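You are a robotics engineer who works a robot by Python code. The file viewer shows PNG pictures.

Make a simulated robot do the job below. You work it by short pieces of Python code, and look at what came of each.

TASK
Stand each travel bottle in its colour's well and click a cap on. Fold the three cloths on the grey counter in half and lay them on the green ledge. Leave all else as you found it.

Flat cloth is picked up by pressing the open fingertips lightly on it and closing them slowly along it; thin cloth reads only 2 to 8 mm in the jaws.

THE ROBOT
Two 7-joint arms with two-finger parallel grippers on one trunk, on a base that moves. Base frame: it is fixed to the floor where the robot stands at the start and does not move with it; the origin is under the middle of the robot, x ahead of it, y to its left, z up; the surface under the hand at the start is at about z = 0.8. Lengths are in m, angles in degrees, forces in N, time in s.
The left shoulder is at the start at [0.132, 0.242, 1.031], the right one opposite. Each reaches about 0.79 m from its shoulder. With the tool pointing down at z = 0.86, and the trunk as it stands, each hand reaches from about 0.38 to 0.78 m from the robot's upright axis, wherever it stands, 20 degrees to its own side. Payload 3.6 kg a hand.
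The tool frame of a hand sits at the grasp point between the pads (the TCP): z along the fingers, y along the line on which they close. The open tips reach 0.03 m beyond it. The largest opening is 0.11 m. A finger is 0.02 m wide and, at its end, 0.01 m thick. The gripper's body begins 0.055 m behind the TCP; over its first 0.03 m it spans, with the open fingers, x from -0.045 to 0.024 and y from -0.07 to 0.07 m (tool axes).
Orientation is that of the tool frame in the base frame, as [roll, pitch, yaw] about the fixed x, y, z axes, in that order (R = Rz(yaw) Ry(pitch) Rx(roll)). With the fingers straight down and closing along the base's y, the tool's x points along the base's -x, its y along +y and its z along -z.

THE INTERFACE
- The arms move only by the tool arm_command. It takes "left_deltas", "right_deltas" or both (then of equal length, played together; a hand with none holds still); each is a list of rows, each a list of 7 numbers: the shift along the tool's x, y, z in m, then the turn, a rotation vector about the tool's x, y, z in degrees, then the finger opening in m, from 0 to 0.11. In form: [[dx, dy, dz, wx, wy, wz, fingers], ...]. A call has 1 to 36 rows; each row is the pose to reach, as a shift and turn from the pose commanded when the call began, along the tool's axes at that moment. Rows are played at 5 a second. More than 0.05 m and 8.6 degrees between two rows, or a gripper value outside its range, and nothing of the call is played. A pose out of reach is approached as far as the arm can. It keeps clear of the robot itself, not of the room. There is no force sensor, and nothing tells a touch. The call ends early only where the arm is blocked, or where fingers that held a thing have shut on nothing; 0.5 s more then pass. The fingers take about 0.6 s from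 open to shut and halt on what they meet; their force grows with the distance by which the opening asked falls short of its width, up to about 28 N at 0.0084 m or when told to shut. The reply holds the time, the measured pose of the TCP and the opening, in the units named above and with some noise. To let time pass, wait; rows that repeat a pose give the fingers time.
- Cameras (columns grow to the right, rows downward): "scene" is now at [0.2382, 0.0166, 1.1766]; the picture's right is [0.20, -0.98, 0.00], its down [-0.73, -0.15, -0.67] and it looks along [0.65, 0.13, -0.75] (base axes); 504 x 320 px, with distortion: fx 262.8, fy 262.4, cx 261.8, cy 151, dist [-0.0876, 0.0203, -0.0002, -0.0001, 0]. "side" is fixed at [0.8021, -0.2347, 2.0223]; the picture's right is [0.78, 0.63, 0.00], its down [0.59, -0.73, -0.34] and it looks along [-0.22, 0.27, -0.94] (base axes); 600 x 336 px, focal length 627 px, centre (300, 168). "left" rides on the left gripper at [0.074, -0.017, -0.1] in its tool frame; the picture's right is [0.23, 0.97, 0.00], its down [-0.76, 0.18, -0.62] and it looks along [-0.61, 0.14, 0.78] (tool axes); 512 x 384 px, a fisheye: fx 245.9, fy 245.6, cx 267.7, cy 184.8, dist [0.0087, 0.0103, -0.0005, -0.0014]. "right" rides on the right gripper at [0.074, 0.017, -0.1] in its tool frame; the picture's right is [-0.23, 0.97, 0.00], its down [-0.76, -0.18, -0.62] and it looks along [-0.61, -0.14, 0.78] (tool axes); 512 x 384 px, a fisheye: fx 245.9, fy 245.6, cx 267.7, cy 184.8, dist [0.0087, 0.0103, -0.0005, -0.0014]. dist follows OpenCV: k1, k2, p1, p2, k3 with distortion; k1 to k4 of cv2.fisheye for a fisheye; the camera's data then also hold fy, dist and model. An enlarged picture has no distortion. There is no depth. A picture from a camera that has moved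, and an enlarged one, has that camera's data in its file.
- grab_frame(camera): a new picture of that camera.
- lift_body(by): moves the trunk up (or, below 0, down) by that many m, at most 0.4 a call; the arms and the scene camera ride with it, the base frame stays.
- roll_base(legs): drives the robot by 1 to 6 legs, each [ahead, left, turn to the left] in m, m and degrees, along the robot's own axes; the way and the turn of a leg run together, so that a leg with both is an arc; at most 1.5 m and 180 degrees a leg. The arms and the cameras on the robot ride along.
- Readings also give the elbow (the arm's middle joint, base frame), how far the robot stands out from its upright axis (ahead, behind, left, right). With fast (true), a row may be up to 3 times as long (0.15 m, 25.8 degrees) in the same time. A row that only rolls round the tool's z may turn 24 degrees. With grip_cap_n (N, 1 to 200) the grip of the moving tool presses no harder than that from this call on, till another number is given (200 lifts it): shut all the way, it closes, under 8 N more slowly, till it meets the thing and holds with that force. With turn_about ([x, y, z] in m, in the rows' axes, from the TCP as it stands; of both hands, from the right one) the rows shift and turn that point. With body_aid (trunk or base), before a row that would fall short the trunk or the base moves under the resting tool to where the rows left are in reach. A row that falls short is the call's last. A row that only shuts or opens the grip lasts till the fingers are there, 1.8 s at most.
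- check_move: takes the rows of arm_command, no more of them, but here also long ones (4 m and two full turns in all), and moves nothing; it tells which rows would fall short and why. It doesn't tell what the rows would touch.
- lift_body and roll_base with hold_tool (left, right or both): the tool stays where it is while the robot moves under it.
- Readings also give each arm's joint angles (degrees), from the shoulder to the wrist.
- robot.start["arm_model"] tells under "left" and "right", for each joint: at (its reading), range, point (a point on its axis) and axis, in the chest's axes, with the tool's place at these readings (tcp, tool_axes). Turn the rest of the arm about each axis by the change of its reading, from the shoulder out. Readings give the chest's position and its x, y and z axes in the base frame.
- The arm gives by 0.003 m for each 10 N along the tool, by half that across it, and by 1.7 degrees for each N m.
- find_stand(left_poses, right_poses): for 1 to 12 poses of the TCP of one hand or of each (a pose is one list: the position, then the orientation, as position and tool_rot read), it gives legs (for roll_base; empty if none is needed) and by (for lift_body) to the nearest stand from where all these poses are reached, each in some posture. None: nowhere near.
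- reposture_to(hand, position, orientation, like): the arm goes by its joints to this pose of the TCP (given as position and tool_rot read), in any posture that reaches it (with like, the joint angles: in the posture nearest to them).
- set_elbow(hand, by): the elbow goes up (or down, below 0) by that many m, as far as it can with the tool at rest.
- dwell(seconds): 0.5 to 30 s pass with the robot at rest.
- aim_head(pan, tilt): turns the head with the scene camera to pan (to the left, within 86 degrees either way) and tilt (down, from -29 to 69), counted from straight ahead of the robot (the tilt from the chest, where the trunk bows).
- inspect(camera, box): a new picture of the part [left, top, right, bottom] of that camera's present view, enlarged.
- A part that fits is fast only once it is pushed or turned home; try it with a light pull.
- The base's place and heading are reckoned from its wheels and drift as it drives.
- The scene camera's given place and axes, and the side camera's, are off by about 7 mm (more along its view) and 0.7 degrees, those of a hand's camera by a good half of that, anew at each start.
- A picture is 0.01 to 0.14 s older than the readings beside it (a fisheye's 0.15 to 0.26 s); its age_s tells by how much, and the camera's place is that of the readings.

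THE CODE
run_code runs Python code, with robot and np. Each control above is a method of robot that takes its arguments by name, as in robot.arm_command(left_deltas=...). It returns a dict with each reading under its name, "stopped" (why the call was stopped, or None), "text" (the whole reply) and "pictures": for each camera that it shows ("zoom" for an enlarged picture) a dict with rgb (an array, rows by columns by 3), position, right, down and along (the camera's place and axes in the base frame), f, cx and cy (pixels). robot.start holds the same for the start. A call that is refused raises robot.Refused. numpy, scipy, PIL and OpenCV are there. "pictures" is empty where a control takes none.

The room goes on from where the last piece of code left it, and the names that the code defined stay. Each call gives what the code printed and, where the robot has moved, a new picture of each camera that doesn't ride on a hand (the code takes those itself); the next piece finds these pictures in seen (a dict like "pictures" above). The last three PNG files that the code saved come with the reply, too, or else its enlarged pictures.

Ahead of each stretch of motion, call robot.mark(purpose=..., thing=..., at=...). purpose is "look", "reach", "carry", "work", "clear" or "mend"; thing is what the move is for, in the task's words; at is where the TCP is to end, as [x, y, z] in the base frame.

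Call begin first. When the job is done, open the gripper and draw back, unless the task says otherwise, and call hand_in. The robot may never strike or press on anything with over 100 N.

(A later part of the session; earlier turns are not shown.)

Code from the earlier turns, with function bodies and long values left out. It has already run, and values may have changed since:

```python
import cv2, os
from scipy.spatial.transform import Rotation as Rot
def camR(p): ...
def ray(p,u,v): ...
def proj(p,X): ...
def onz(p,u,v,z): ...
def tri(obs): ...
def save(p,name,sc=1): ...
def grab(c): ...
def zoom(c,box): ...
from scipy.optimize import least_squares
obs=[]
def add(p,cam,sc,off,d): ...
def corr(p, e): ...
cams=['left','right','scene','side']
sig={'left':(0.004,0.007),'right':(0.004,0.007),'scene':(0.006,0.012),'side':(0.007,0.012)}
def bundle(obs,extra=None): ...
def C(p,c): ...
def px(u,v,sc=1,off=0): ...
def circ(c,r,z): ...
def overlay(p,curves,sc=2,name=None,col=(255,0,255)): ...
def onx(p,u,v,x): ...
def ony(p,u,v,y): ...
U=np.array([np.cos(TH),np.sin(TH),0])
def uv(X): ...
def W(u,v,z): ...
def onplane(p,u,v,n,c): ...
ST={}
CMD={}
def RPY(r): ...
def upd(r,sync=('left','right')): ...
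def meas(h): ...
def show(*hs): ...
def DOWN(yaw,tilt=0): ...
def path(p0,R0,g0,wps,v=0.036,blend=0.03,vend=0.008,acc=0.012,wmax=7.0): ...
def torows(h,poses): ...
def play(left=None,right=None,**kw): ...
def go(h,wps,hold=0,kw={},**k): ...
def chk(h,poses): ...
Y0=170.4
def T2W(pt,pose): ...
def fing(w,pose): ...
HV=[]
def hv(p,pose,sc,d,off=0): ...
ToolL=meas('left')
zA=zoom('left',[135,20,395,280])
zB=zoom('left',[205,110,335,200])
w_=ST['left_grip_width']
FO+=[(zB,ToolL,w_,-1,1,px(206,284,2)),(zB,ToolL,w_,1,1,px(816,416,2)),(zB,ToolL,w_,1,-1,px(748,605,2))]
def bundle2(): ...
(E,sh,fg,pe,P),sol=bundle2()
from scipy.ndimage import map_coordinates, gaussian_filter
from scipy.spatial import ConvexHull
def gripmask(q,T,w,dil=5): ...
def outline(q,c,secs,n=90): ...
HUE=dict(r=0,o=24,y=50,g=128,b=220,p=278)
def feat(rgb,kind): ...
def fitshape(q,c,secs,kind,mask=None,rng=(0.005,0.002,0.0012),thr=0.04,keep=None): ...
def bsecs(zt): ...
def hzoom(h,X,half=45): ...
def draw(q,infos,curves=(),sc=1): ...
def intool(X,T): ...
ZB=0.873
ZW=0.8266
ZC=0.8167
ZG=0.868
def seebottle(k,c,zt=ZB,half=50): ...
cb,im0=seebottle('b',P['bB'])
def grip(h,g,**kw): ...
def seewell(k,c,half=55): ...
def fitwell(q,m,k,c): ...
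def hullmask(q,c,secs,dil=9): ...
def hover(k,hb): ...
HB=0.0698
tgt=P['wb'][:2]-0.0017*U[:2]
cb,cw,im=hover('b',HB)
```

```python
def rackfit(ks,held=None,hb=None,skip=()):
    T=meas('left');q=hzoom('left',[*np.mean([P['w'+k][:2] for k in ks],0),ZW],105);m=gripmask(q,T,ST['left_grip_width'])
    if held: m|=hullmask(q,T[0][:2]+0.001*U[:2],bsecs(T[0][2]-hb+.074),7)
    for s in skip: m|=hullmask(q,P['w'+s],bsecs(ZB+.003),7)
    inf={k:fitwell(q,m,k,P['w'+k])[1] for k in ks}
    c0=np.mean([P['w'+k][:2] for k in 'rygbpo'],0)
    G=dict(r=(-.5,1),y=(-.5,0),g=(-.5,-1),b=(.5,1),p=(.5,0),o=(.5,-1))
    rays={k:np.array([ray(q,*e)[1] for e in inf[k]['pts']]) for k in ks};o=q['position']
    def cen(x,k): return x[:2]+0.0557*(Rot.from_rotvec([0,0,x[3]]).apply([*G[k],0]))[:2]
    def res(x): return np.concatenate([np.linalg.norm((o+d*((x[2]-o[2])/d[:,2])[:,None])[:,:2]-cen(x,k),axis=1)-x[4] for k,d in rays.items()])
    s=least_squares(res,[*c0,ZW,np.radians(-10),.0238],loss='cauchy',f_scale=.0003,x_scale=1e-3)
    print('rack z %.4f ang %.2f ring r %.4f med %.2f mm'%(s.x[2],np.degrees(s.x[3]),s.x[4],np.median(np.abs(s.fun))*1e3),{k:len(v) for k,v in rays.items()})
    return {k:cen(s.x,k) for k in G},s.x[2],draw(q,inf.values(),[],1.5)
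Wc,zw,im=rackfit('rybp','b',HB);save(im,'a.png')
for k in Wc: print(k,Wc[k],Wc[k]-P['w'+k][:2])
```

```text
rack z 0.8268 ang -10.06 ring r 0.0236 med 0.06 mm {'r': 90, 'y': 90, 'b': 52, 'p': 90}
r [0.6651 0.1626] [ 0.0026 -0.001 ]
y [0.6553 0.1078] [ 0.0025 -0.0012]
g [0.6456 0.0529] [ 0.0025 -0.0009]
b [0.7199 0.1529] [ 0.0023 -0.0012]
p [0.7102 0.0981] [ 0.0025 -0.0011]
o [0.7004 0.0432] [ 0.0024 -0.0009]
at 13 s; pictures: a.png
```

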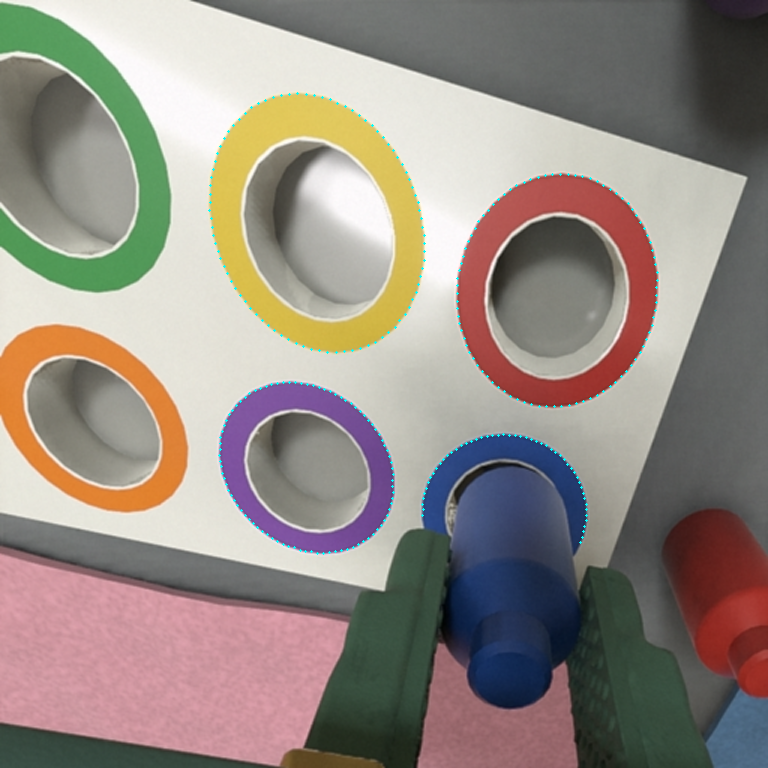

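```python
qq=hzoom('left',[*np.mean([P['w'+k][:2] for k in 'rybp'],0),ZW],105)
for z in (.799,.802,.805,.808): print(z,np.linalg.norm(onz(qq,*px(555,357,1.5),z)[:2]-Wc['r']),np.linalg.norm(onz(qq,*px(274,210,1.5),z)[:2]-Wc['y']))
for k in Wc: P['w'+k]=np.r_[Wc[k],ZW]
p=CMD['left'][0].copy();p[:2]+=[0.0037,-0.0018]
r=go('left',[([*p[:2],0.900],None,None,.006),([*p[:2],0.884],None,None,0.008)],blend=0.002);show()
save(hzoom('left',[*P['wb'][:2],ZW+.01],55),'a.png')
```

```text
0.799 0.017428023229728237 0.017715944764595728
0.802 0.01683296938608942 0.016849445808560105
0.805 0.01623852980592125 0.015988158396009762
0.808 0.015644774508130888 0.015132972392200045
left [0.7193, 0.1526, 0.8845] [-180.0, 0.0, 170.3] w 0.0289 J [117.5, 49.2, -96.2, 81.8, 132.4, -111.8, 74.3] elb uv [0.4383 0.425  1.0641] cmd [0.7196 0.1525 0.884 ]
t 13.9 stopped None chest [0.15, -0.0343, 1.0366]
at 14 s; pictures: scene, side, a.png
```

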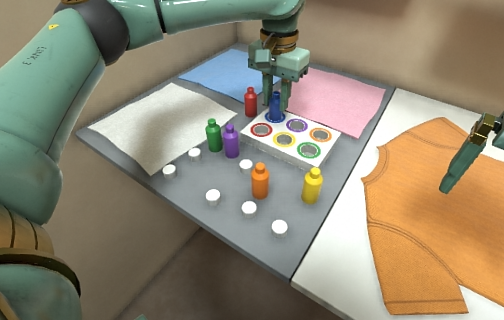

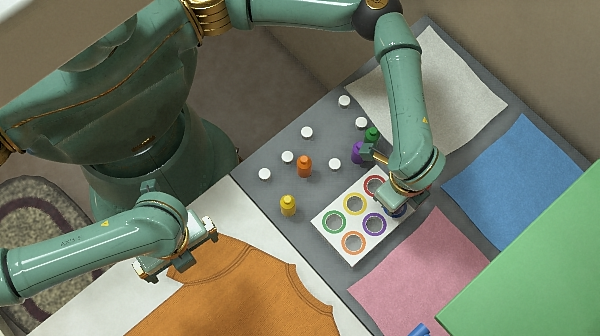

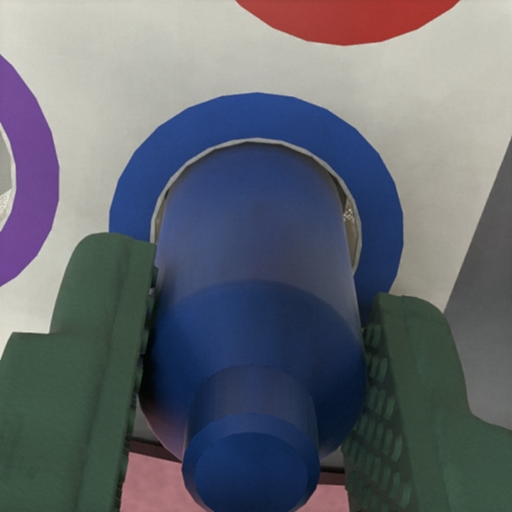

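```python
def xy(h='left'): return CMD[h][0][:2].copy()
r=go('left',[([*xy(),0.8725],None,None,0.008)]);show()
robot.mark(purpose='clear',thing='blue bottle',at=[*xy(),0.92])
r=grip('left',0.046)
PL={'b':xy()}
cr,im0=seebottle('r',P['br'][:2]+[.0025,-.001])
robot.mark(purpose='reach',thing='red bottle',at=[*cr,ZG])
r=go('left',[([*xy(),0.925],None,None),([*cr,0.925],None,None),([*cr,ZG],None,None,0.02)],blend=0.014);show()
cr,im=seebottle('r',cr);save(np.hstack([im0,im]),'a.png')
```

```text
left [0.7193, 0.1529, 0.8734] [-179.9, 0.0, 170.3] w 0.0289 J [116.1, 49.4, -96.1, 82.2, 130.8, -110.3, 73.6] elb uv [0.4384 0.425  1.0581] cmd [0.7196 0.1525 0.8725]
t 14.6 stopped None chest [0.15, -0.0343, 1.0366]
bottle r [0.7383 0.222 ] in tool [-0.0075  0.0719  0.0747] {'n': 46, 'dr': np.float64(0.17), 'med': 0.08}
left [0.738, 0.2229, 0.8691] [-179.9, -0.1, 170.2] w 0.046 J [114.1, 54.7, -93.8, 76.1, 129.7, -112.0, 63.3] elb uv [0.4203 0.4472 1.0502] cmd [0.7383 0.222  0.868 ]
t 17.2 stopped None chest [0.15, -0.0342, 1.0366]
bottle r [0.7376 0.2223] in tool [ 0.0002 -0.0006  0.0701] {'n': 55, 'dr': np.float64(-0.09), 'med': 0.08}
at 17 s; pictures: scene, side, a.png
```

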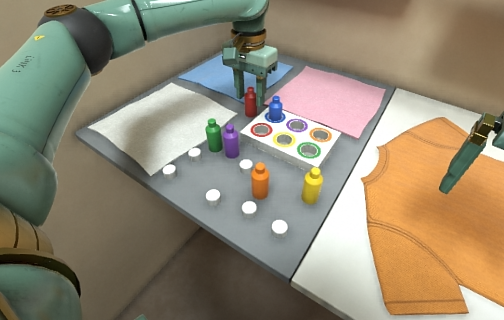

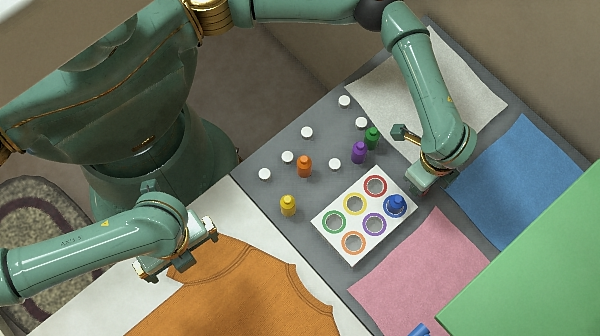

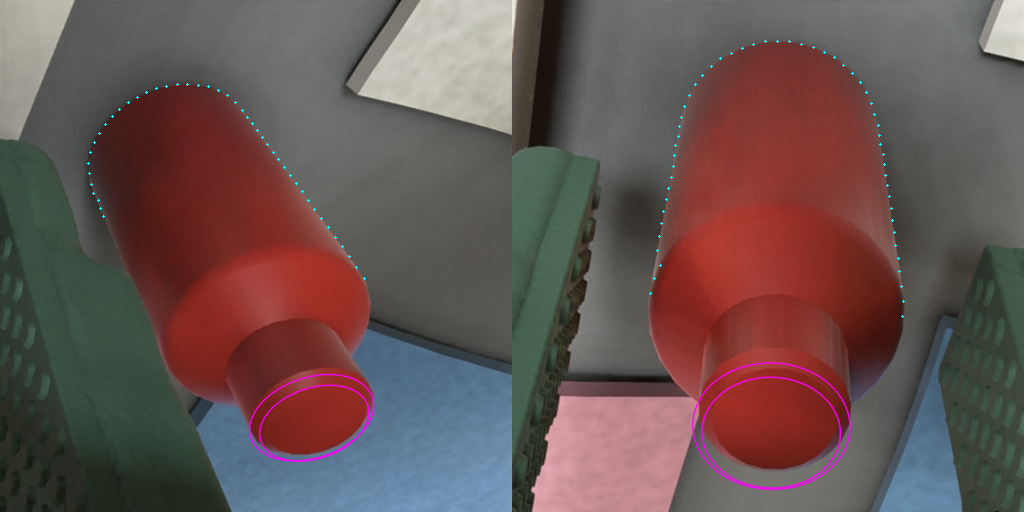

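```python
def carry_bottle(k,name,zt=0.962,Rend=None):
    T=meas('left')
    r=grip('left',0.0,grip_cap_n=10)
    print('width',ST['left_grip_width'])
    assert 0.026<ST['left_grip_width']<0.032
    T=meas('left');c,im0=seebottle(k,T[0][:2]);off=intool([*c,ZB-.074],T);off[1]=0
    R=Rend or CMD['left'][1];tgt=P['w'+k][:2]-R.apply(off)[:2]
    robot.mark(purpose='carry',thing=name,at=[*tgt,0.8725])
    go('left',[([*xy(),zt],None,None),([*tgt,zt],R,None),([*tgt,ZW+.007+off[2]],None,None)],blend=0.02);show()
    q,T,m=seewell(k,P['w'+k]);b=T2W(off,T)
    cw,j=fitwell(q,m|hullmask(q,b,bsecs(b[2]+.074),15),k,P['w'+k])
    print('well',cw,'map',P['w'+k][:2],j['n'],j['dr'],j['med'],'bottle',b,'err',cw-b[:2])
    save(draw(q,[j],[circ(b,.015,b[2]+.001),circ(cw,.0165,ZW)]),'a.png')
    return cw-b[:2]
err=carry_bottle('r','red bottle',0.928)
```

```text
width 0.0289
bottle r [0.7389 0.2221] in tool [-0.0009 -0.0003  0.07  ] {'n': 37, 'dr': np.float64(0.28), 'med': 0.07}
left [0.6633, 0.1636, 0.9043] [179.8, 0.0, 170.3] w 0.0289 J [123.4, 57.2, -98.7, 98.0, 136.0, -113.8, 83.3] elb uv [0.4054 0.457  1.076 ] cmd [0.6642 0.1628 0.9036]
t 21.3 stopped None chest [0.15, -0.0343, 1.036]
well [0.664  0.1632] map [0.6651 0.1626] 58 -0.2 0.05 bottle [0.6642 0.1637 0.8343] err [-0.0002 -0.0005]
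at 21 s; pictures: scene, side, a.png
```

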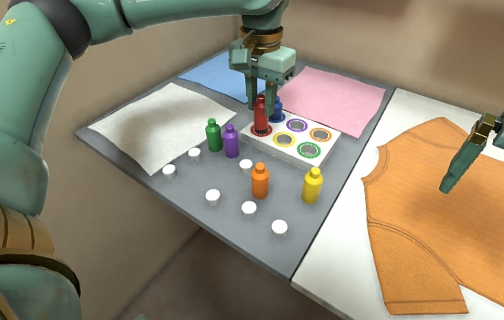

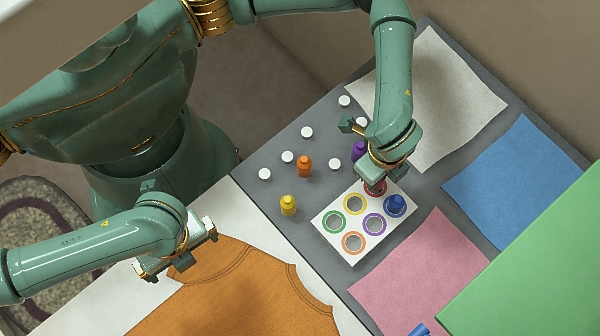

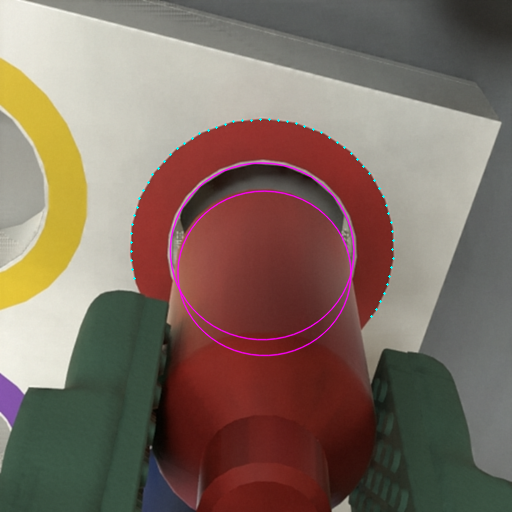

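```python
def insert(k,name,err):
    t=xy()+err
    r=go('left',[([*t,0.899],None,None,.007),([*t,0.8725],None,None,0.009)],blend=0.002);show()
    ok=ST['left_position'][2]<0.8745 and not ST['stopped']
    assert ok,'not down'
    PL[k]=xy()
    robot.mark(purpose='clear',thing=name,at=[*xy(),0.925])
    grip('left',0.044)
def reach_bottle(k,name,c,yaw=Y0):
    robot.mark(purpose='reach',thing=name,at=[*c,ZG])
    go('left',[([*xy(),0.927],None,None),([*c,0.927],DOWN(yaw),None),([*c,0.908],None,None,0.02)],blend=0.014)
    c2,im0=seebottle(k,c)
    if np.linalg.norm(c2-c)>0.004: save(im0,'a.png');print('moved?');return None
    go('left',[([*c2,ZG],None,None,0.02)]);show()
    c3,im=seebottle(k,c2);save(np.hstack([im0,im]),'a.png');return c3
insert('r','red bottle',err)
cp,im0=seebottle('p',P['bp'][:2]+[.001,0])
cp=reach_bottle('p','purple bottle',cp,120)
```

```text
left [0.6637, 0.1628, 0.8727] [179.9, 0.0, 170.2] w 0.0289 J [119.0, 57.7, -98.4, 98.9, 130.9, -109.3, 81.4] elb uv [0.4062 0.4592 1.062 ] cmd [0.6639 0.1623 0.8725]
t 22.5 stopped None chest [0.15, -0.0343, 1.036]
bottle p [0.5975 0.1983] in tool [0.0713 0.0238 0.0745] {'n': 40, 'dr': np.float64(-0.03), 'med': 0.07}
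bottle p [0.5957 0.1979] in tool [-0.0003 -0.0013  0.1096] {'n': 34, 'dr': np.float64(-0.19), 'med': 0.05}
left [0.5954, 0.198, 0.8686] [-179.9, 0.1, 120.2] w 0.0437 J [112.7, 70.8, -89.6, 116.7, 131.1, -114.3, 39.0] elb uv [0.3514 0.5015 1.0401] cmd [0.5957 0.1979 0.868 ]
t 26.8 stopped None chest [0.1501, -0.0343, 1.036]
bottle p [0.5955 0.1974] in tool [-0.0004 -0.      0.0696] {'n': 35, 'dr': np.float64(-0.25), 'med': 0.06}
at 27 s; pictures: scene, side, a.png
```

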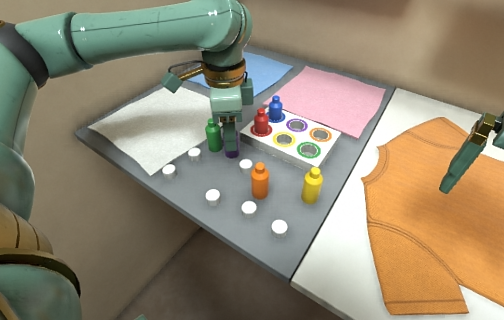

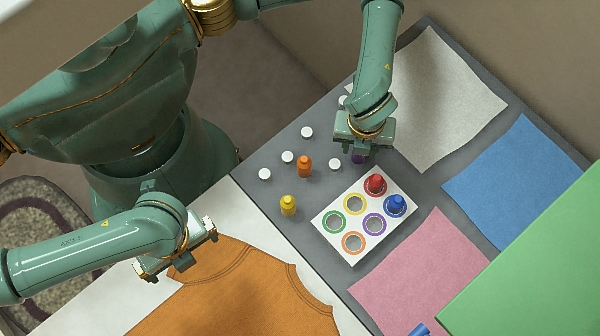

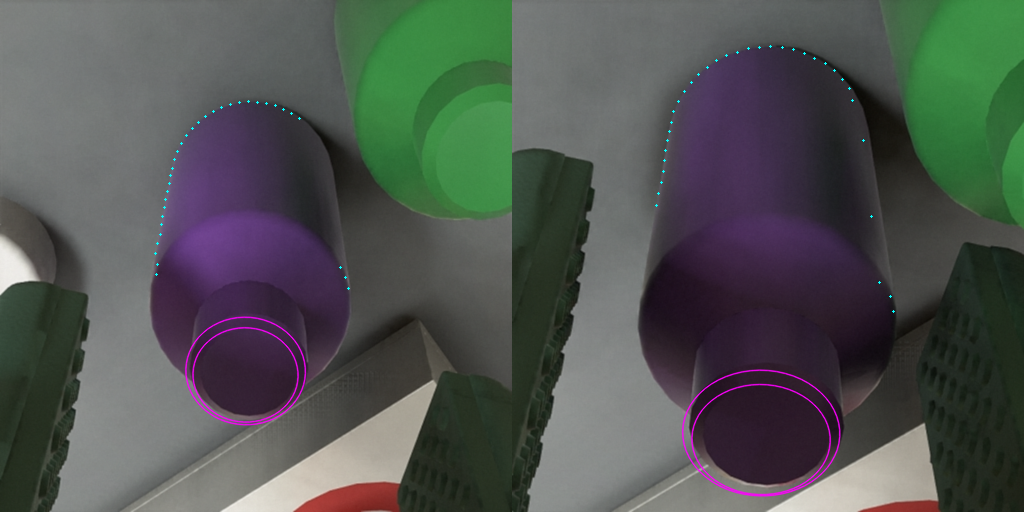

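```python
err=carry_bottle('p','purple bottle',0.965,DOWN(Y0))
```

```text
width 0.0289
bottle p [0.5967 0.1974] in tool [-0.0013  0.0004  0.0699] {'n': 24, 'dr': np.float64(0.01), 'med': 0.04}
left [0.7087, 0.0989, 0.9043] [-180.0, -0.2, 170.3] w 0.0289 J [120.7, 42.7, -97.6, 82.0, 135.9, -112.7, 81.1] elb uv [0.4561 0.3956 1.0799] cmd [0.7088 0.0983 0.9035]
t 31.7 stopped None chest [0.1502, -0.0343, 1.0359]
well [0.7085 0.0984] map [0.7102 0.0981] 58 -0.61 0.04 bottle [0.7098 0.0987 0.8344] err [-0.0012 -0.0003]
at 32 s; pictures: scene, side, a.png
```

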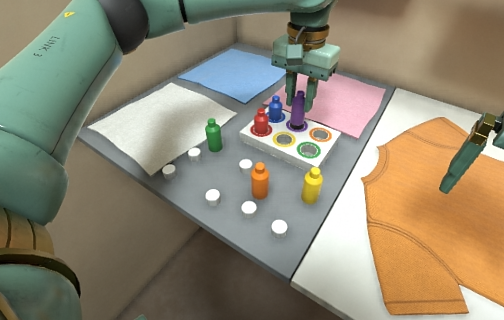

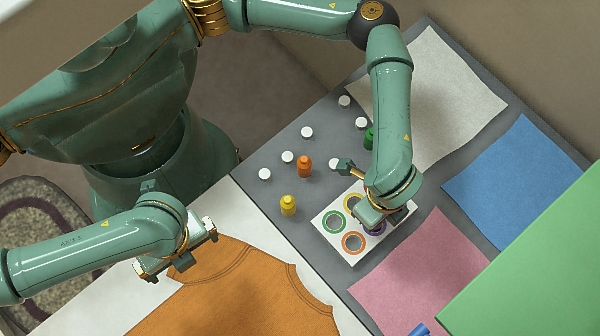

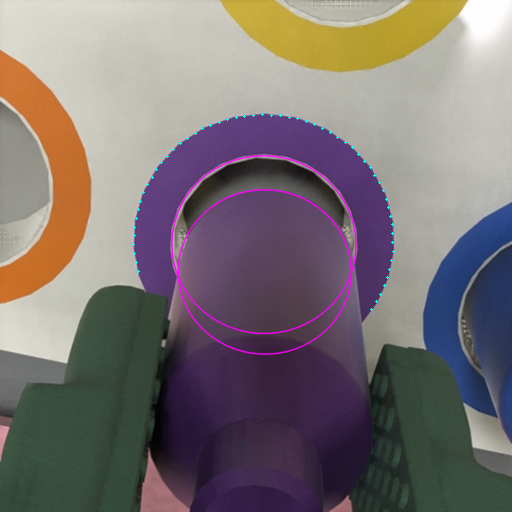

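```python
Wc,zw,im=rackfit('ygop','p',0.0699,skip='rb')
e2=Wc['p']-np.array([0.7098,0.0987]);print(e2,err)
assert np.linalg.norm(e2-err)<0.0016
for k in 'ygop': P['w'+k][:2]=Wc[k]
insert('p','purple bottle',(e2+err)/2)
co,im0=seebottle('o',P['bo'][:2])
co=reach_bottle('o','orange bottle',P['bo'][:2] if np.linalg.norm(co-P['bo'][:2])<.005 else co)
```

```text
rack z 0.8231 ang -10.07 ring r 0.0236 med 0.06 mm {'y': 86, 'g': 83, 'o': 90, 'p': 58}
[ 0.0002 -0.0003] [-0.0012 -0.0003]
left [0.7082, 0.0985, 0.8733] [180.0, -0.1, 170.2] w 0.0289 J [116.9, 43.3, -97.3, 83.3, 131.4, -108.8, 79.8] elb uv [0.457  0.3988 1.0641] cmd [0.7084 0.098  0.8725]
t 32.9 stopped None chest [0.1503, -0.0343, 1.0359]
bottle o [0.5268 0.107 ] in tool [ 0.1797 -0.0204  0.0747] {'n': 0, 'dr': np.float64(0.0), 'med': 0.0}
bottle o [0.5263 0.1071] in tool [-0.0003 -0.0006  0.1098] {'n': 53, 'dr': np.float64(-0.14), 'med': 0.06}
left [0.5256, 0.1071, 0.8687] [180.0, 0.0, 170.2] w 0.0441 J [124.4, 58.9, -102.3, 129.8, 129.9, -103.8, 107.6] elb uv [0.3984 0.464  1.076 ] cmd [0.5263 0.1071 0.868 ]
t 36.8 stopped None chest [0.15, -0.0344, 1.036]
bottle o [0.5271 0.1058] in tool [-0.0017 -0.001   0.0697] {'n': 56, 'dr': np.float64(0.09), 'med': 0.08}
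at 37 s; pictures: scene, side, a.png
```

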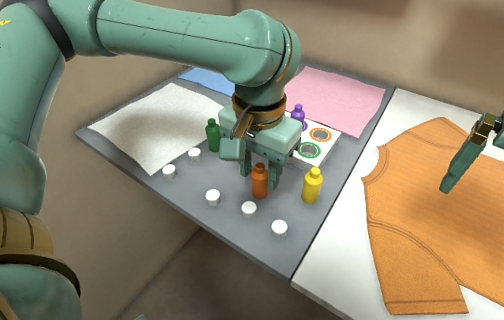

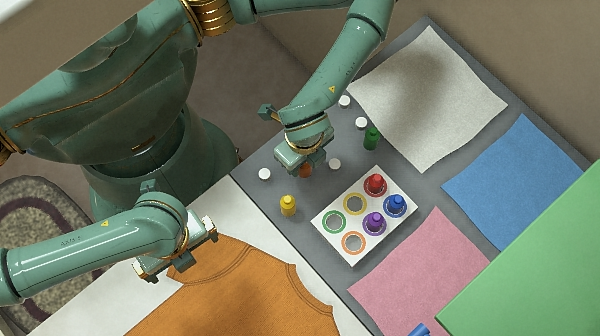

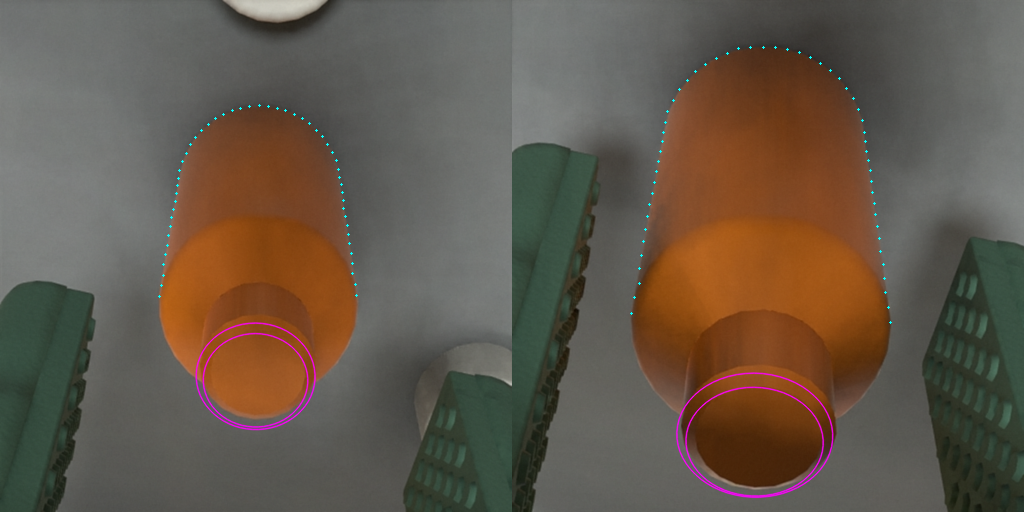

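```python
err=carry_bottle('o','orange bottle',0.965)
Wc,zw,im=rackfit('ygo','o',0.0699,skip='rbp');print(Wc['o']);save(im,'b.png',0.7)
```

```text
width 0.0289
bottle o [0.5278 0.1059] in tool [-0.0021 -0.0007  0.0697] {'n': 36, 'dr': np.float64(0.34), 'med': 0.06}
left [0.6979, 0.0438, 0.904] [180.0, -0.2, 170.3] w 0.0289 J [120.6, 35.7, -97.7, 81.0, 136.2, -111.2, 86.2] elb uv [0.4742 0.3623 1.084 ] cmd [0.6982 0.0439 0.9033]
t 41.4 stopped None chest [0.1501, -0.0345, 1.036]
well [0.7002 0.0421] map [0.7003 0.0435] 56 -0.03 0.03 bottle [0.6997 0.0435 0.8343] err [ 0.0004 -0.0014]
rack z 0.8263 ang -10.04 ring r 0.0236 med 0.05 mm {'y': 90, 'g': 90, 'o': 54}
[0.7001 0.042 ]
at 41 s; pictures: scene, side, a.png, b.png
```

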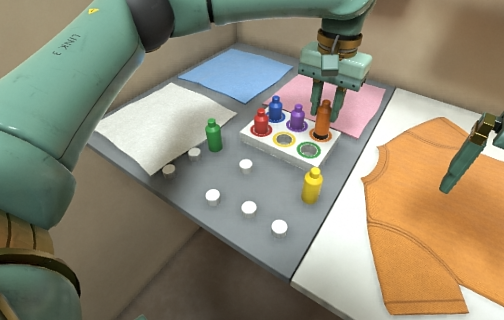

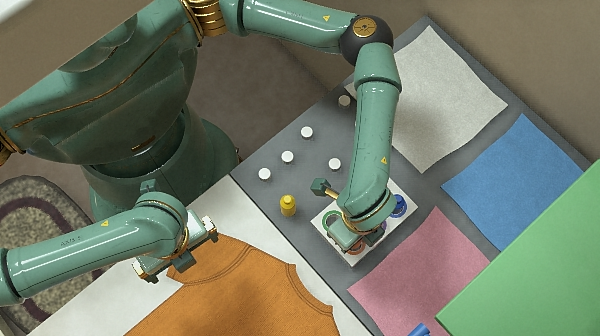

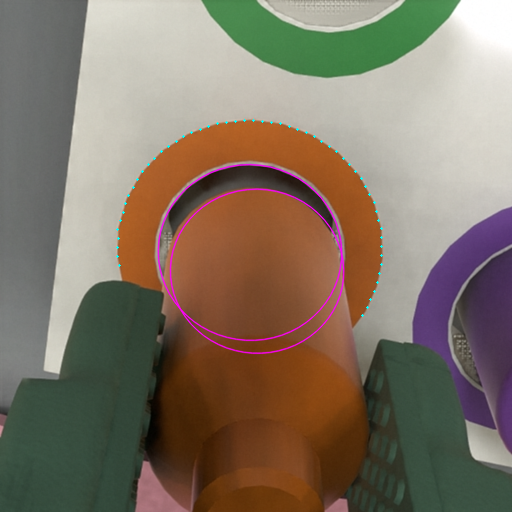

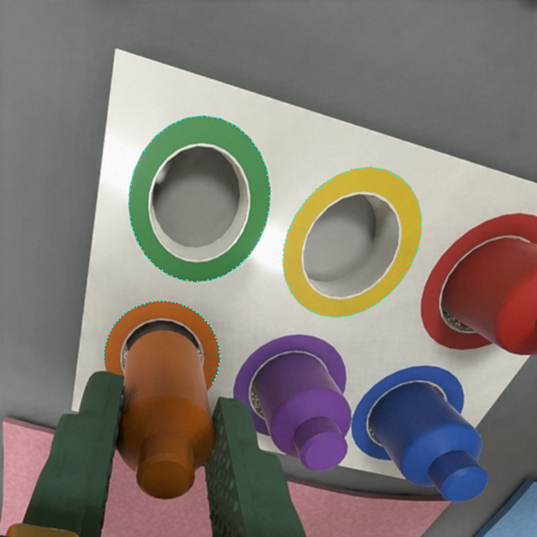

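```python
for k in 'ygo': P['w'+k][:2]=Wc[k]
insert('o','orange bottle',np.array([0.0003,-0.0011]))
cy=reach_bottle('y','yellow bottle',P['by'][:2])
```

```text
left [0.6987, 0.043, 0.8735] [-179.9, -0.2, 170.3] w 0.0289 J [117.0, 36.0, -97.6, 81.6, 131.8, -107.6, 84.8] elb uv [0.4761 0.3635 1.0669] cmd [0.6985 0.0428 0.8725]
t 42.7 stopped None chest [0.1502, -0.0345, 1.036]
bottle y [0.5545 0.0223] in tool [-0.0021 -0.0009  0.1101] {'n': 54, 'dr': np.float64(0.11), 'med': 0.07}
left [0.5539, 0.0223, 0.8688] [180.0, -0.1, 170.3] w 0.0437 J [122.9, 41.3, -101.8, 116.3, 129.9, -100.3, 109.7] elb uv [0.4583 0.3901 1.088 ] cmd [0.5545 0.0223 0.868 ]
t 46.4 stopped None chest [0.15, -0.0344, 1.036]
bottle y [0.5529 0.0221] in tool [ 0.0009 -0.0004  0.0698] {'n': 55, 'dr': np.float64(0.04), 'med': 0.08}
at 46 s; pictures: scene, side, a.png
```

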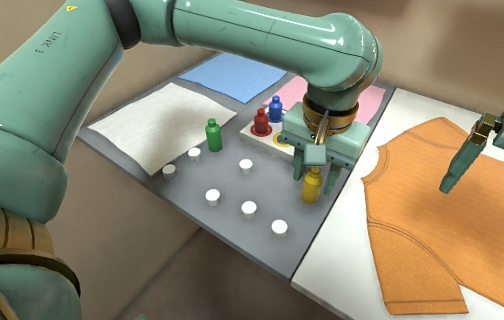

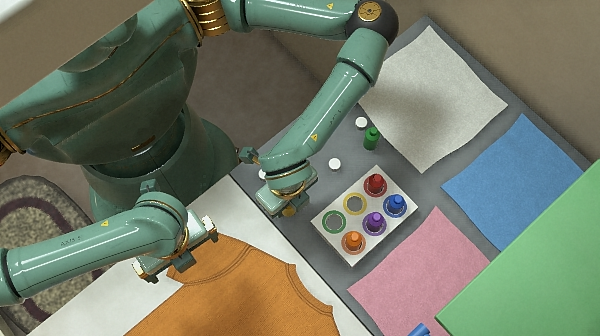

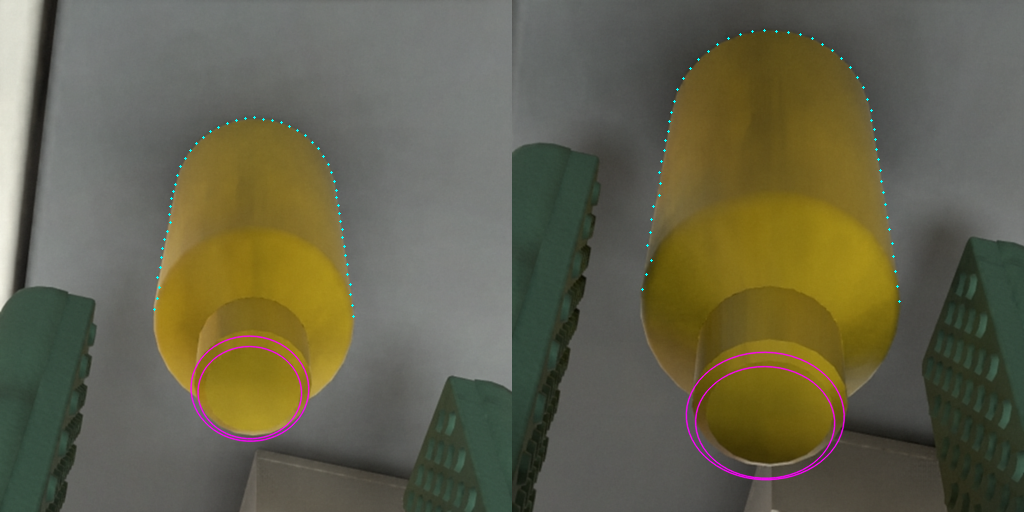

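```python
err=carry_bottle('y','yellow bottle',0.945)
Wc,zw,im=rackfit('yg','y',0.0699,skip='rbpo');print(Wc['y'])
```

```text
width 0.0289
bottle y [0.5551 0.0224] in tool [-0.001  -0.0005  0.0699] {'n': 37, 'dr': np.float64(0.29), 'med': 0.06}
left [0.6534, 0.1074, 0.9037] [-180.0, 0.1, 170.3] w 0.0289 J [124.2, 50.1, -100.1, 98.9, 135.9, -110.2, 89.0] elb uv [0.4305 0.429  1.0861] cmd [0.6539 0.1068 0.9035]
t 50.3 stopped None chest [0.1501, -0.0344, 1.036]
well [0.6522 0.1077] map [0.6549 0.1066] 60 -0.51 0.03 bottle [0.6545 0.1072 0.8338] err [-0.0023  0.0004]
rack z 0.8235 ang -10.03 ring r 0.0236 med 0.06 mm {'y': 60, 'g': 90}
[0.6534 0.1076]
at 50 s; pictures: scene, side, a.png
```

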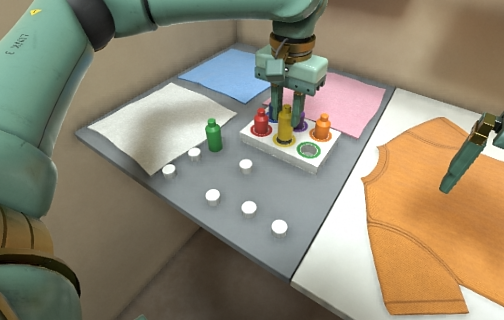

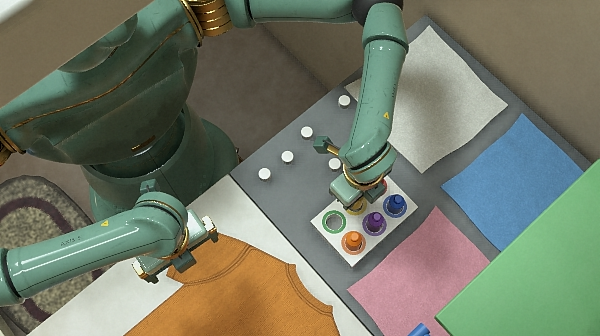

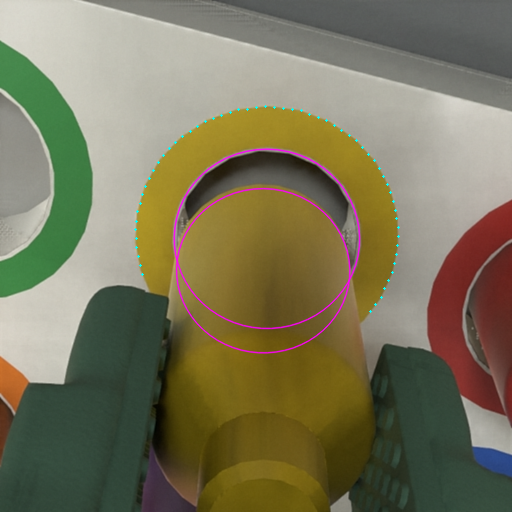

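```python
insert('y','yellow bottle',np.array([-0.0005,0.0006]))
cg=reach_bottle('g','green bottle',P['bg'][:2])
```

```text
left [0.6527, 0.1079, 0.8736] [-180.0, 0.2, 170.3] w 0.0289 J [120.2, 50.7, -100.0, 100.0, 131.0, -106.5, 87.7] elb uv [0.4322 0.4311 1.071 ] cmd [0.6534 0.1074 0.8725]
t 51.6 stopped None chest [0.1501, -0.0344, 1.036]
bottle g [0.5968 0.2389] in tool [-0.0014 -0.0006  0.1093] {'n': 53, 'dr': np.float64(-0.3), 'med': 0.05}
left [0.5962, 0.2395, 0.8688] [-180.0, 0.1, 170.3] w 0.0437 J [123.3, 76.7, -101.5, 115.9, 130.6, -111.3, 80.4] elb uv [0.3205 0.5158 1.0501] cmd [0.5968 0.2389 0.868 ]
t 55.5 stopped None chest [0.1501, -0.0344, 1.036]
bottle g [0.5988 0.2386] in tool [-0.0026 -0.0005  0.0698] {'n': 55, 'dr': np.float64(-0.13), 'med': 0.08}
at 55 s; pictures: scene, side, a.png
```

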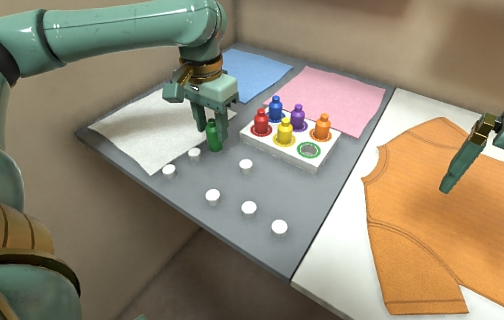

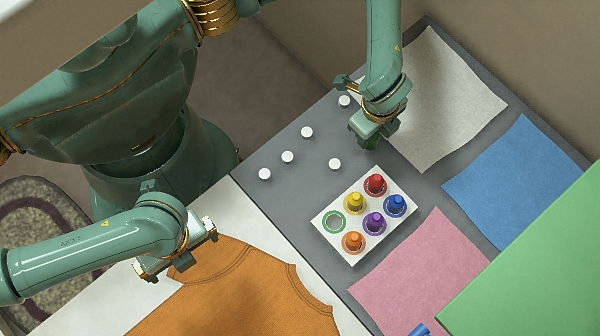

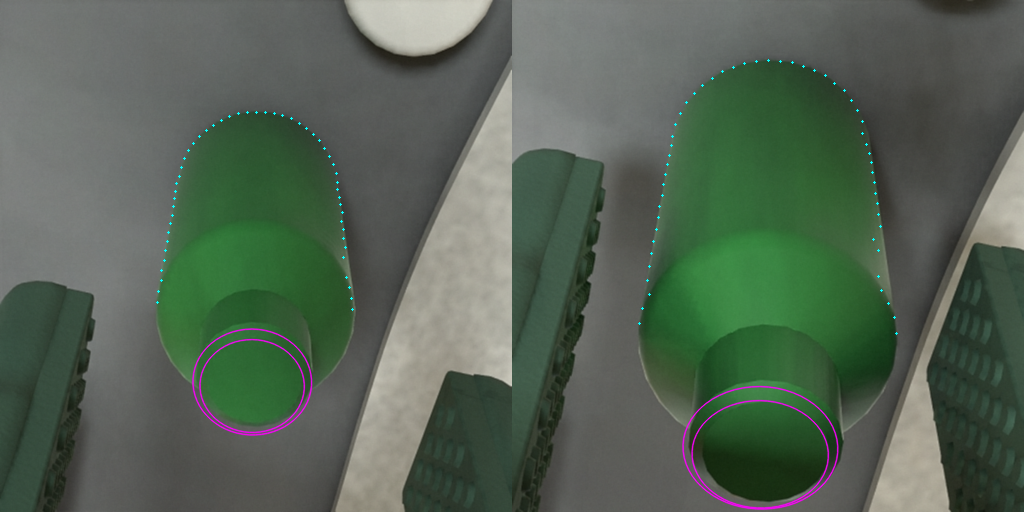

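```python
err=carry_bottle('g','green bottle',0.965)
```

```text
width 0.0289
bottle g [0.5987 0.2387] in tool [-0.0026 -0.0002  0.0702] {'n': 37, 'dr': np.float64(-0.04), 'med': 0.07}
left [0.6421, 0.052, 0.9052] [-179.9, -0.2, 170.3] w 0.0289 J [122.0, 42.3, -97.0, 97.5, 136.4, -110.8, 96.0] elb uv [0.4555 0.3945 1.086 ] cmd [0.6426 0.0522 0.9038]
t 60.0 stopped None chest [0.1501, -0.0345, 1.036]
well [0.6449 0.0527] map [0.6452 0.0518] 58 -0.1 0.04 bottle [0.6444 0.0515 0.835 ] err [0.0005 0.0012]
at 60 s; pictures: scene, side, a.png
```

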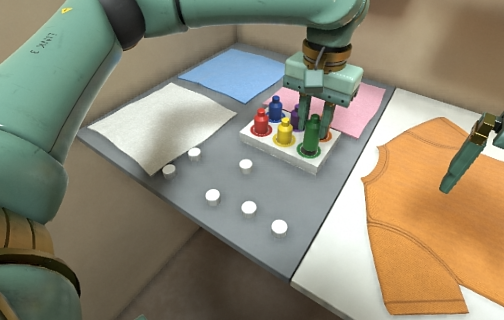

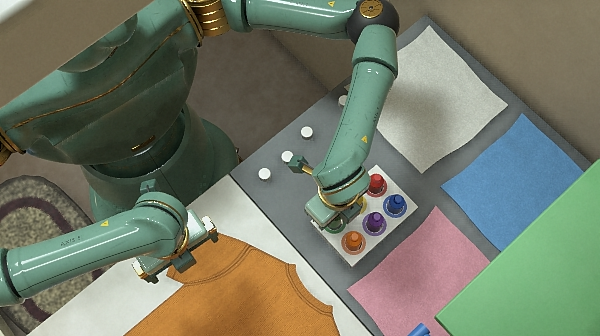

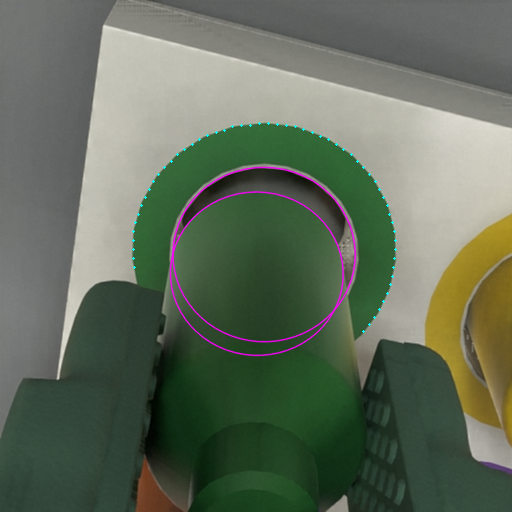

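```python
insert('g','green bottle',np.array([0.0002,0.001]))
def csecs(zt): return [(.0125,zt-.018),(.0125,zt-.001),(.0115,zt)]
def seecap(c,zt=ZC,half=40):
    T=meas('left');q=hzoom('left',[*c[:2],zt-.006],half);m=gripmask(q,T,ST['left_grip_width'])
    c2,i=fitshape(q,c,[(.0123,zt-.0007)],'white',m,thr=0.02)
    print('cap',c2,'in tool',intool([*c2,zt],T),i['n'],i['dr'],i['med'])
    return c2,draw(q,[i],[circ(c2,.0125,zt-.018)]),q
c=P['c1'][:2]
robot.mark(purpose='reach',thing='cap',at=[*c,0.834])
go('left',[([*xy(),0.927],None,None),([*c,0.92],None,0.042),([*c,0.862],None,None,0.025)],blend=0.02);show()
c,im,q=seecap(c);save(im,'a.png',1.5)
```

```text
left [0.643, 0.0535, 0.8734] [-179.8, -0.1, 170.3] w 0.0289 J [117.9, 42.9, -97.0, 98.4, 131.3, -107.3, 94.6] elb uv [0.4572 0.3968 1.068 ] cmd [0.6428 0.0532 0.8725]
t 61.2 stopped None chest [0.1501, -0.0344, 1.036]
left [0.4702, 0.0491, 0.8622] [-179.9, -0.1, 170.4] w 0.0437 J [124.4, 46.5, -102.2, 135.9, 127.6, -98.3, 123.1] elb uv [0.4414 0.4136 1.0902] cmd [0.4706 0.0486 0.862 ]
t 64.3 stopped None chest [0.1501, -0.0344, 1.036]
cap [0.4692 0.0492] in tool [0.0009 0.0001 0.0455] 90 -0.17 0.06
at 64 s; pictures: scene, side, a.png
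```

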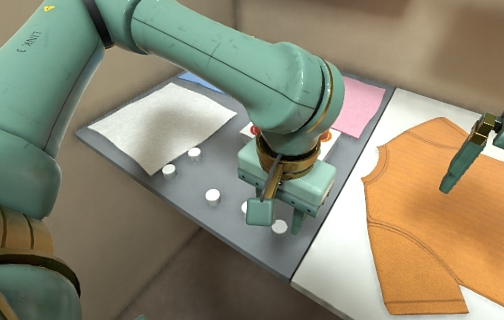

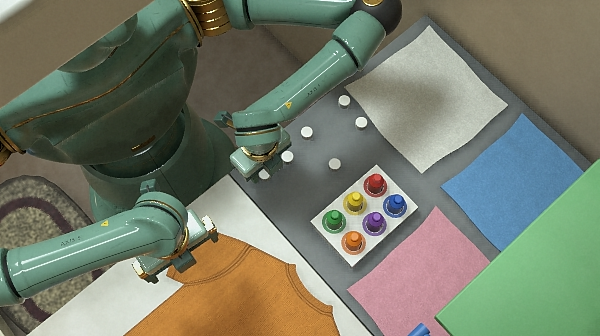

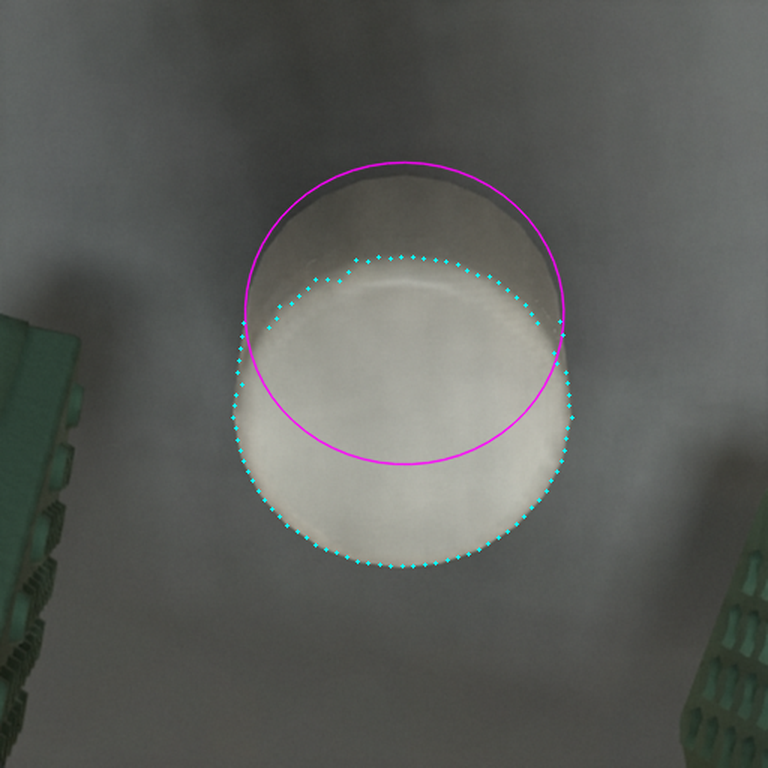

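```python
go('left',[([*c,0.833],None,None,0.015)]);show()
c,im0,q=seecap(c)
grip('left',0.0,grip_cap_n=22);show()
c,im,q=seecap(c);save(np.hstack([im0,im]),'a.png')
```

```text
left [0.4693, 0.0492, 0.8334] [-179.8, -0.1, 170.3] w 0.0437 J [119.9, 46.4, -103.9, 136.3, 120.9, -96.3, 123.4] elb uv [0.4464 0.4133 1.0709] cmd [0.4692 0.0492 0.833 ]
t 65.4 stopped None chest [0.15, -0.0345, 1.036]
cap [0.4696 0.048 ] in tool [-0.0005 -0.001   0.0167] 90 -0.09 0.1
left [0.4688, 0.0497, 0.8335] [179.9, 0.1, 170.3] w 0.0236 J [120.1, 46.3, -104.1, 136.5, 120.8, -96.4, 123.7] elb uv [0.4467 0.4126 1.0719] cmd [0.4692 0.0492 0.833 ]
t 66.6 stopped None chest [0.1501, -0.0344, 1.036]
cap [0.4699 0.0497] in tool [-0.001   0.0001  0.0168] 56 0.12 0.08
at 67 s; pictures: scene, side, a.png
```

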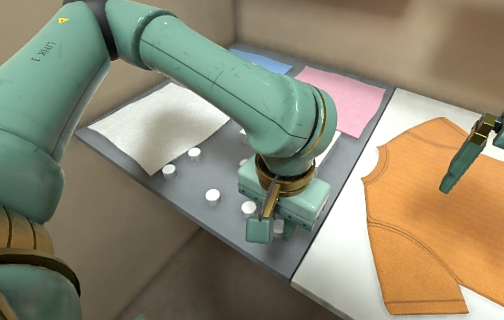

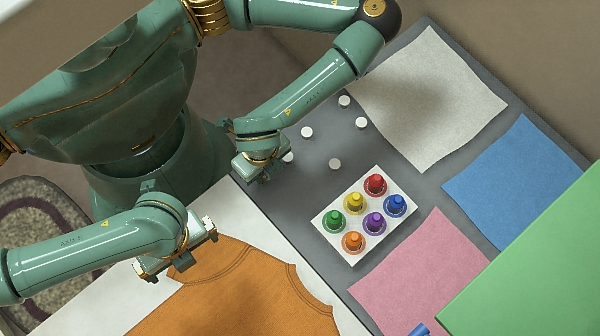

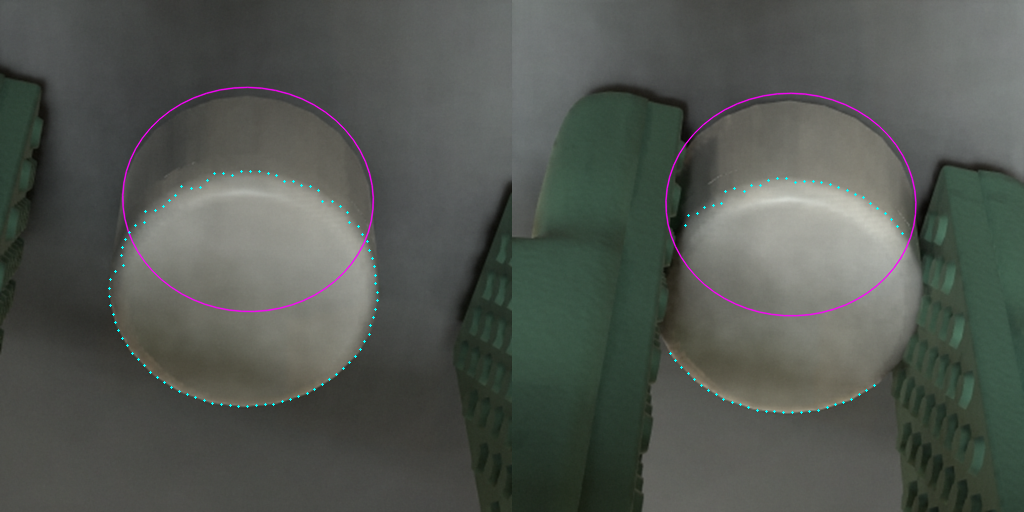

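```python
CO=np.array([-0.0007,0,0.0322])  # cap's bottom centre in the tool frame
ZN=0.8757
def tocap(k,name):
    R=DOWN(Y0);t=P['w'+k][:2]-R.apply(CO)[:2]
    robot.mark(purpose='carry',thing='cap for the '+name,at=[*t,0.897])
    go('left',[([*xy(),0.945],None,None),([*t,0.952],R,None),([*t,0.945],None,None,0.01)],blend=0.04);show()
    q=hzoom('left',[*P['w'+k][:2],ZN-.008],32);return q
q=tocap('o','orange bottle')
overlay(q,[circ(P['wo'],.007,ZN),circ(P['wo'],.015,ZN-.018),circ(P['wo'],.0236,ZW)],1.5,'a.png');None
```

```text
left [0.6991, 0.0426, 0.9452] [180.0, -0.2, 170.4] w 0.0236 J [125.5, 34.2, -98.4, 78.0, 142.3, -115.9, 87.3] elb uv [0.4713 0.3557 1.1071] cmd [0.6994 0.0422 0.945 ]
t 69.6 stopped None chest [0.1502, -0.0344, 1.0359]
at 70 s; pictures: scene, side, a.png
```

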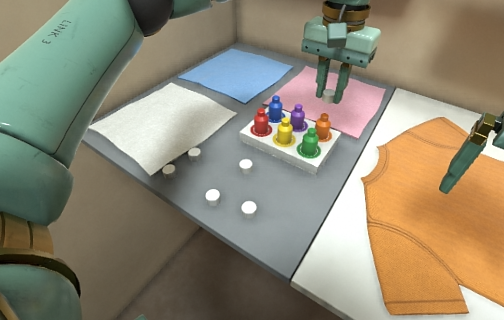

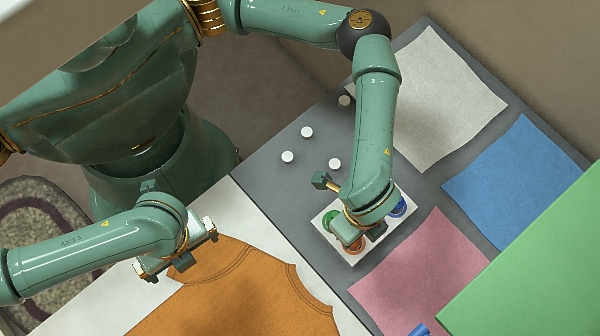

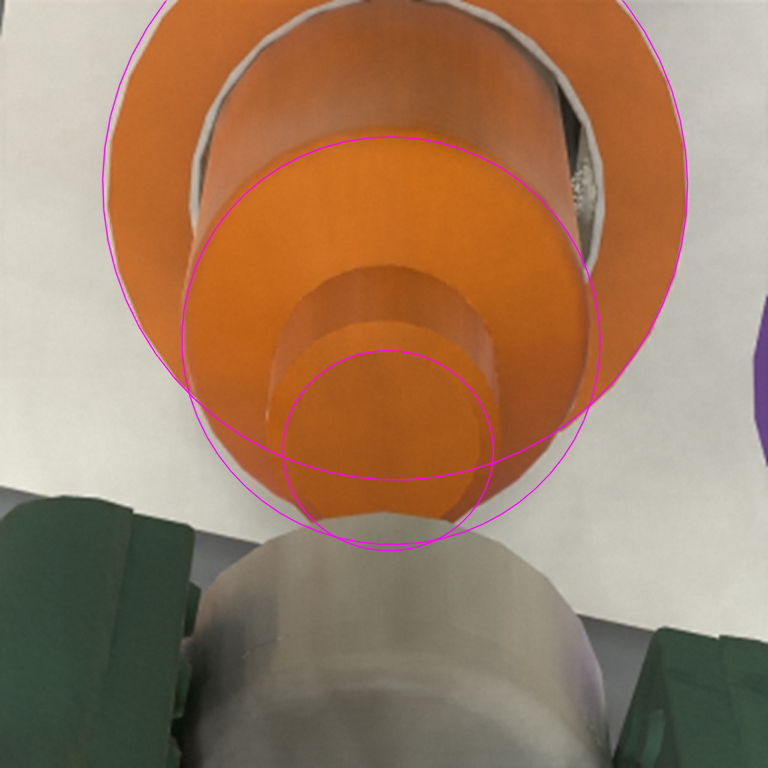

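```python
def szoom(X,half=26):
    p=grab('scene');u=proj(C(p,'scene'),X);return C(zoom('scene',[u[0]-half*1.575,u[1]-half,u[0]+half*1.575,u[1]+half]),'scene')
def both(k,name='a.png',sc=1):
    T=meas('left');b=T2W(CO,T)
    q=hzoom('left',[*P['w'+k][:2],ZN-.012],40);a=overlay(q,[circ(b,.0122,b[2]),circ(b,.015,ZN-.018),circ(b,.0236,ZW)],1)
    s=szoom([*P['w'+k][:2],ZN-.005]);s=cv2.resize(s['rgb'],(806,512),interpolation=cv2.INTER_CUBIC)[:,147:659]
    save(np.hstack([a,s]),name,sc)
t=xy()+[-0.0003,-0.0005]
go('left',[([*t,0.911],None,None,0.015)]);show()
both('o',sc=1.3)
```

```text
left [0.6991, 0.0425, 0.912] [-179.9, -0.1, 170.3] w 0.0236 J [120.5, 35.3, -96.1, 80.1, 137.0, -113.3, 87.1] elb uv [0.4746 0.3603 1.0841] cmd [0.6991 0.0417 0.911 ]
t 70.7 stopped None chest [0.1501, -0.0344, 1.0358]
at 71 s; pictures: scene, side, a.png
```

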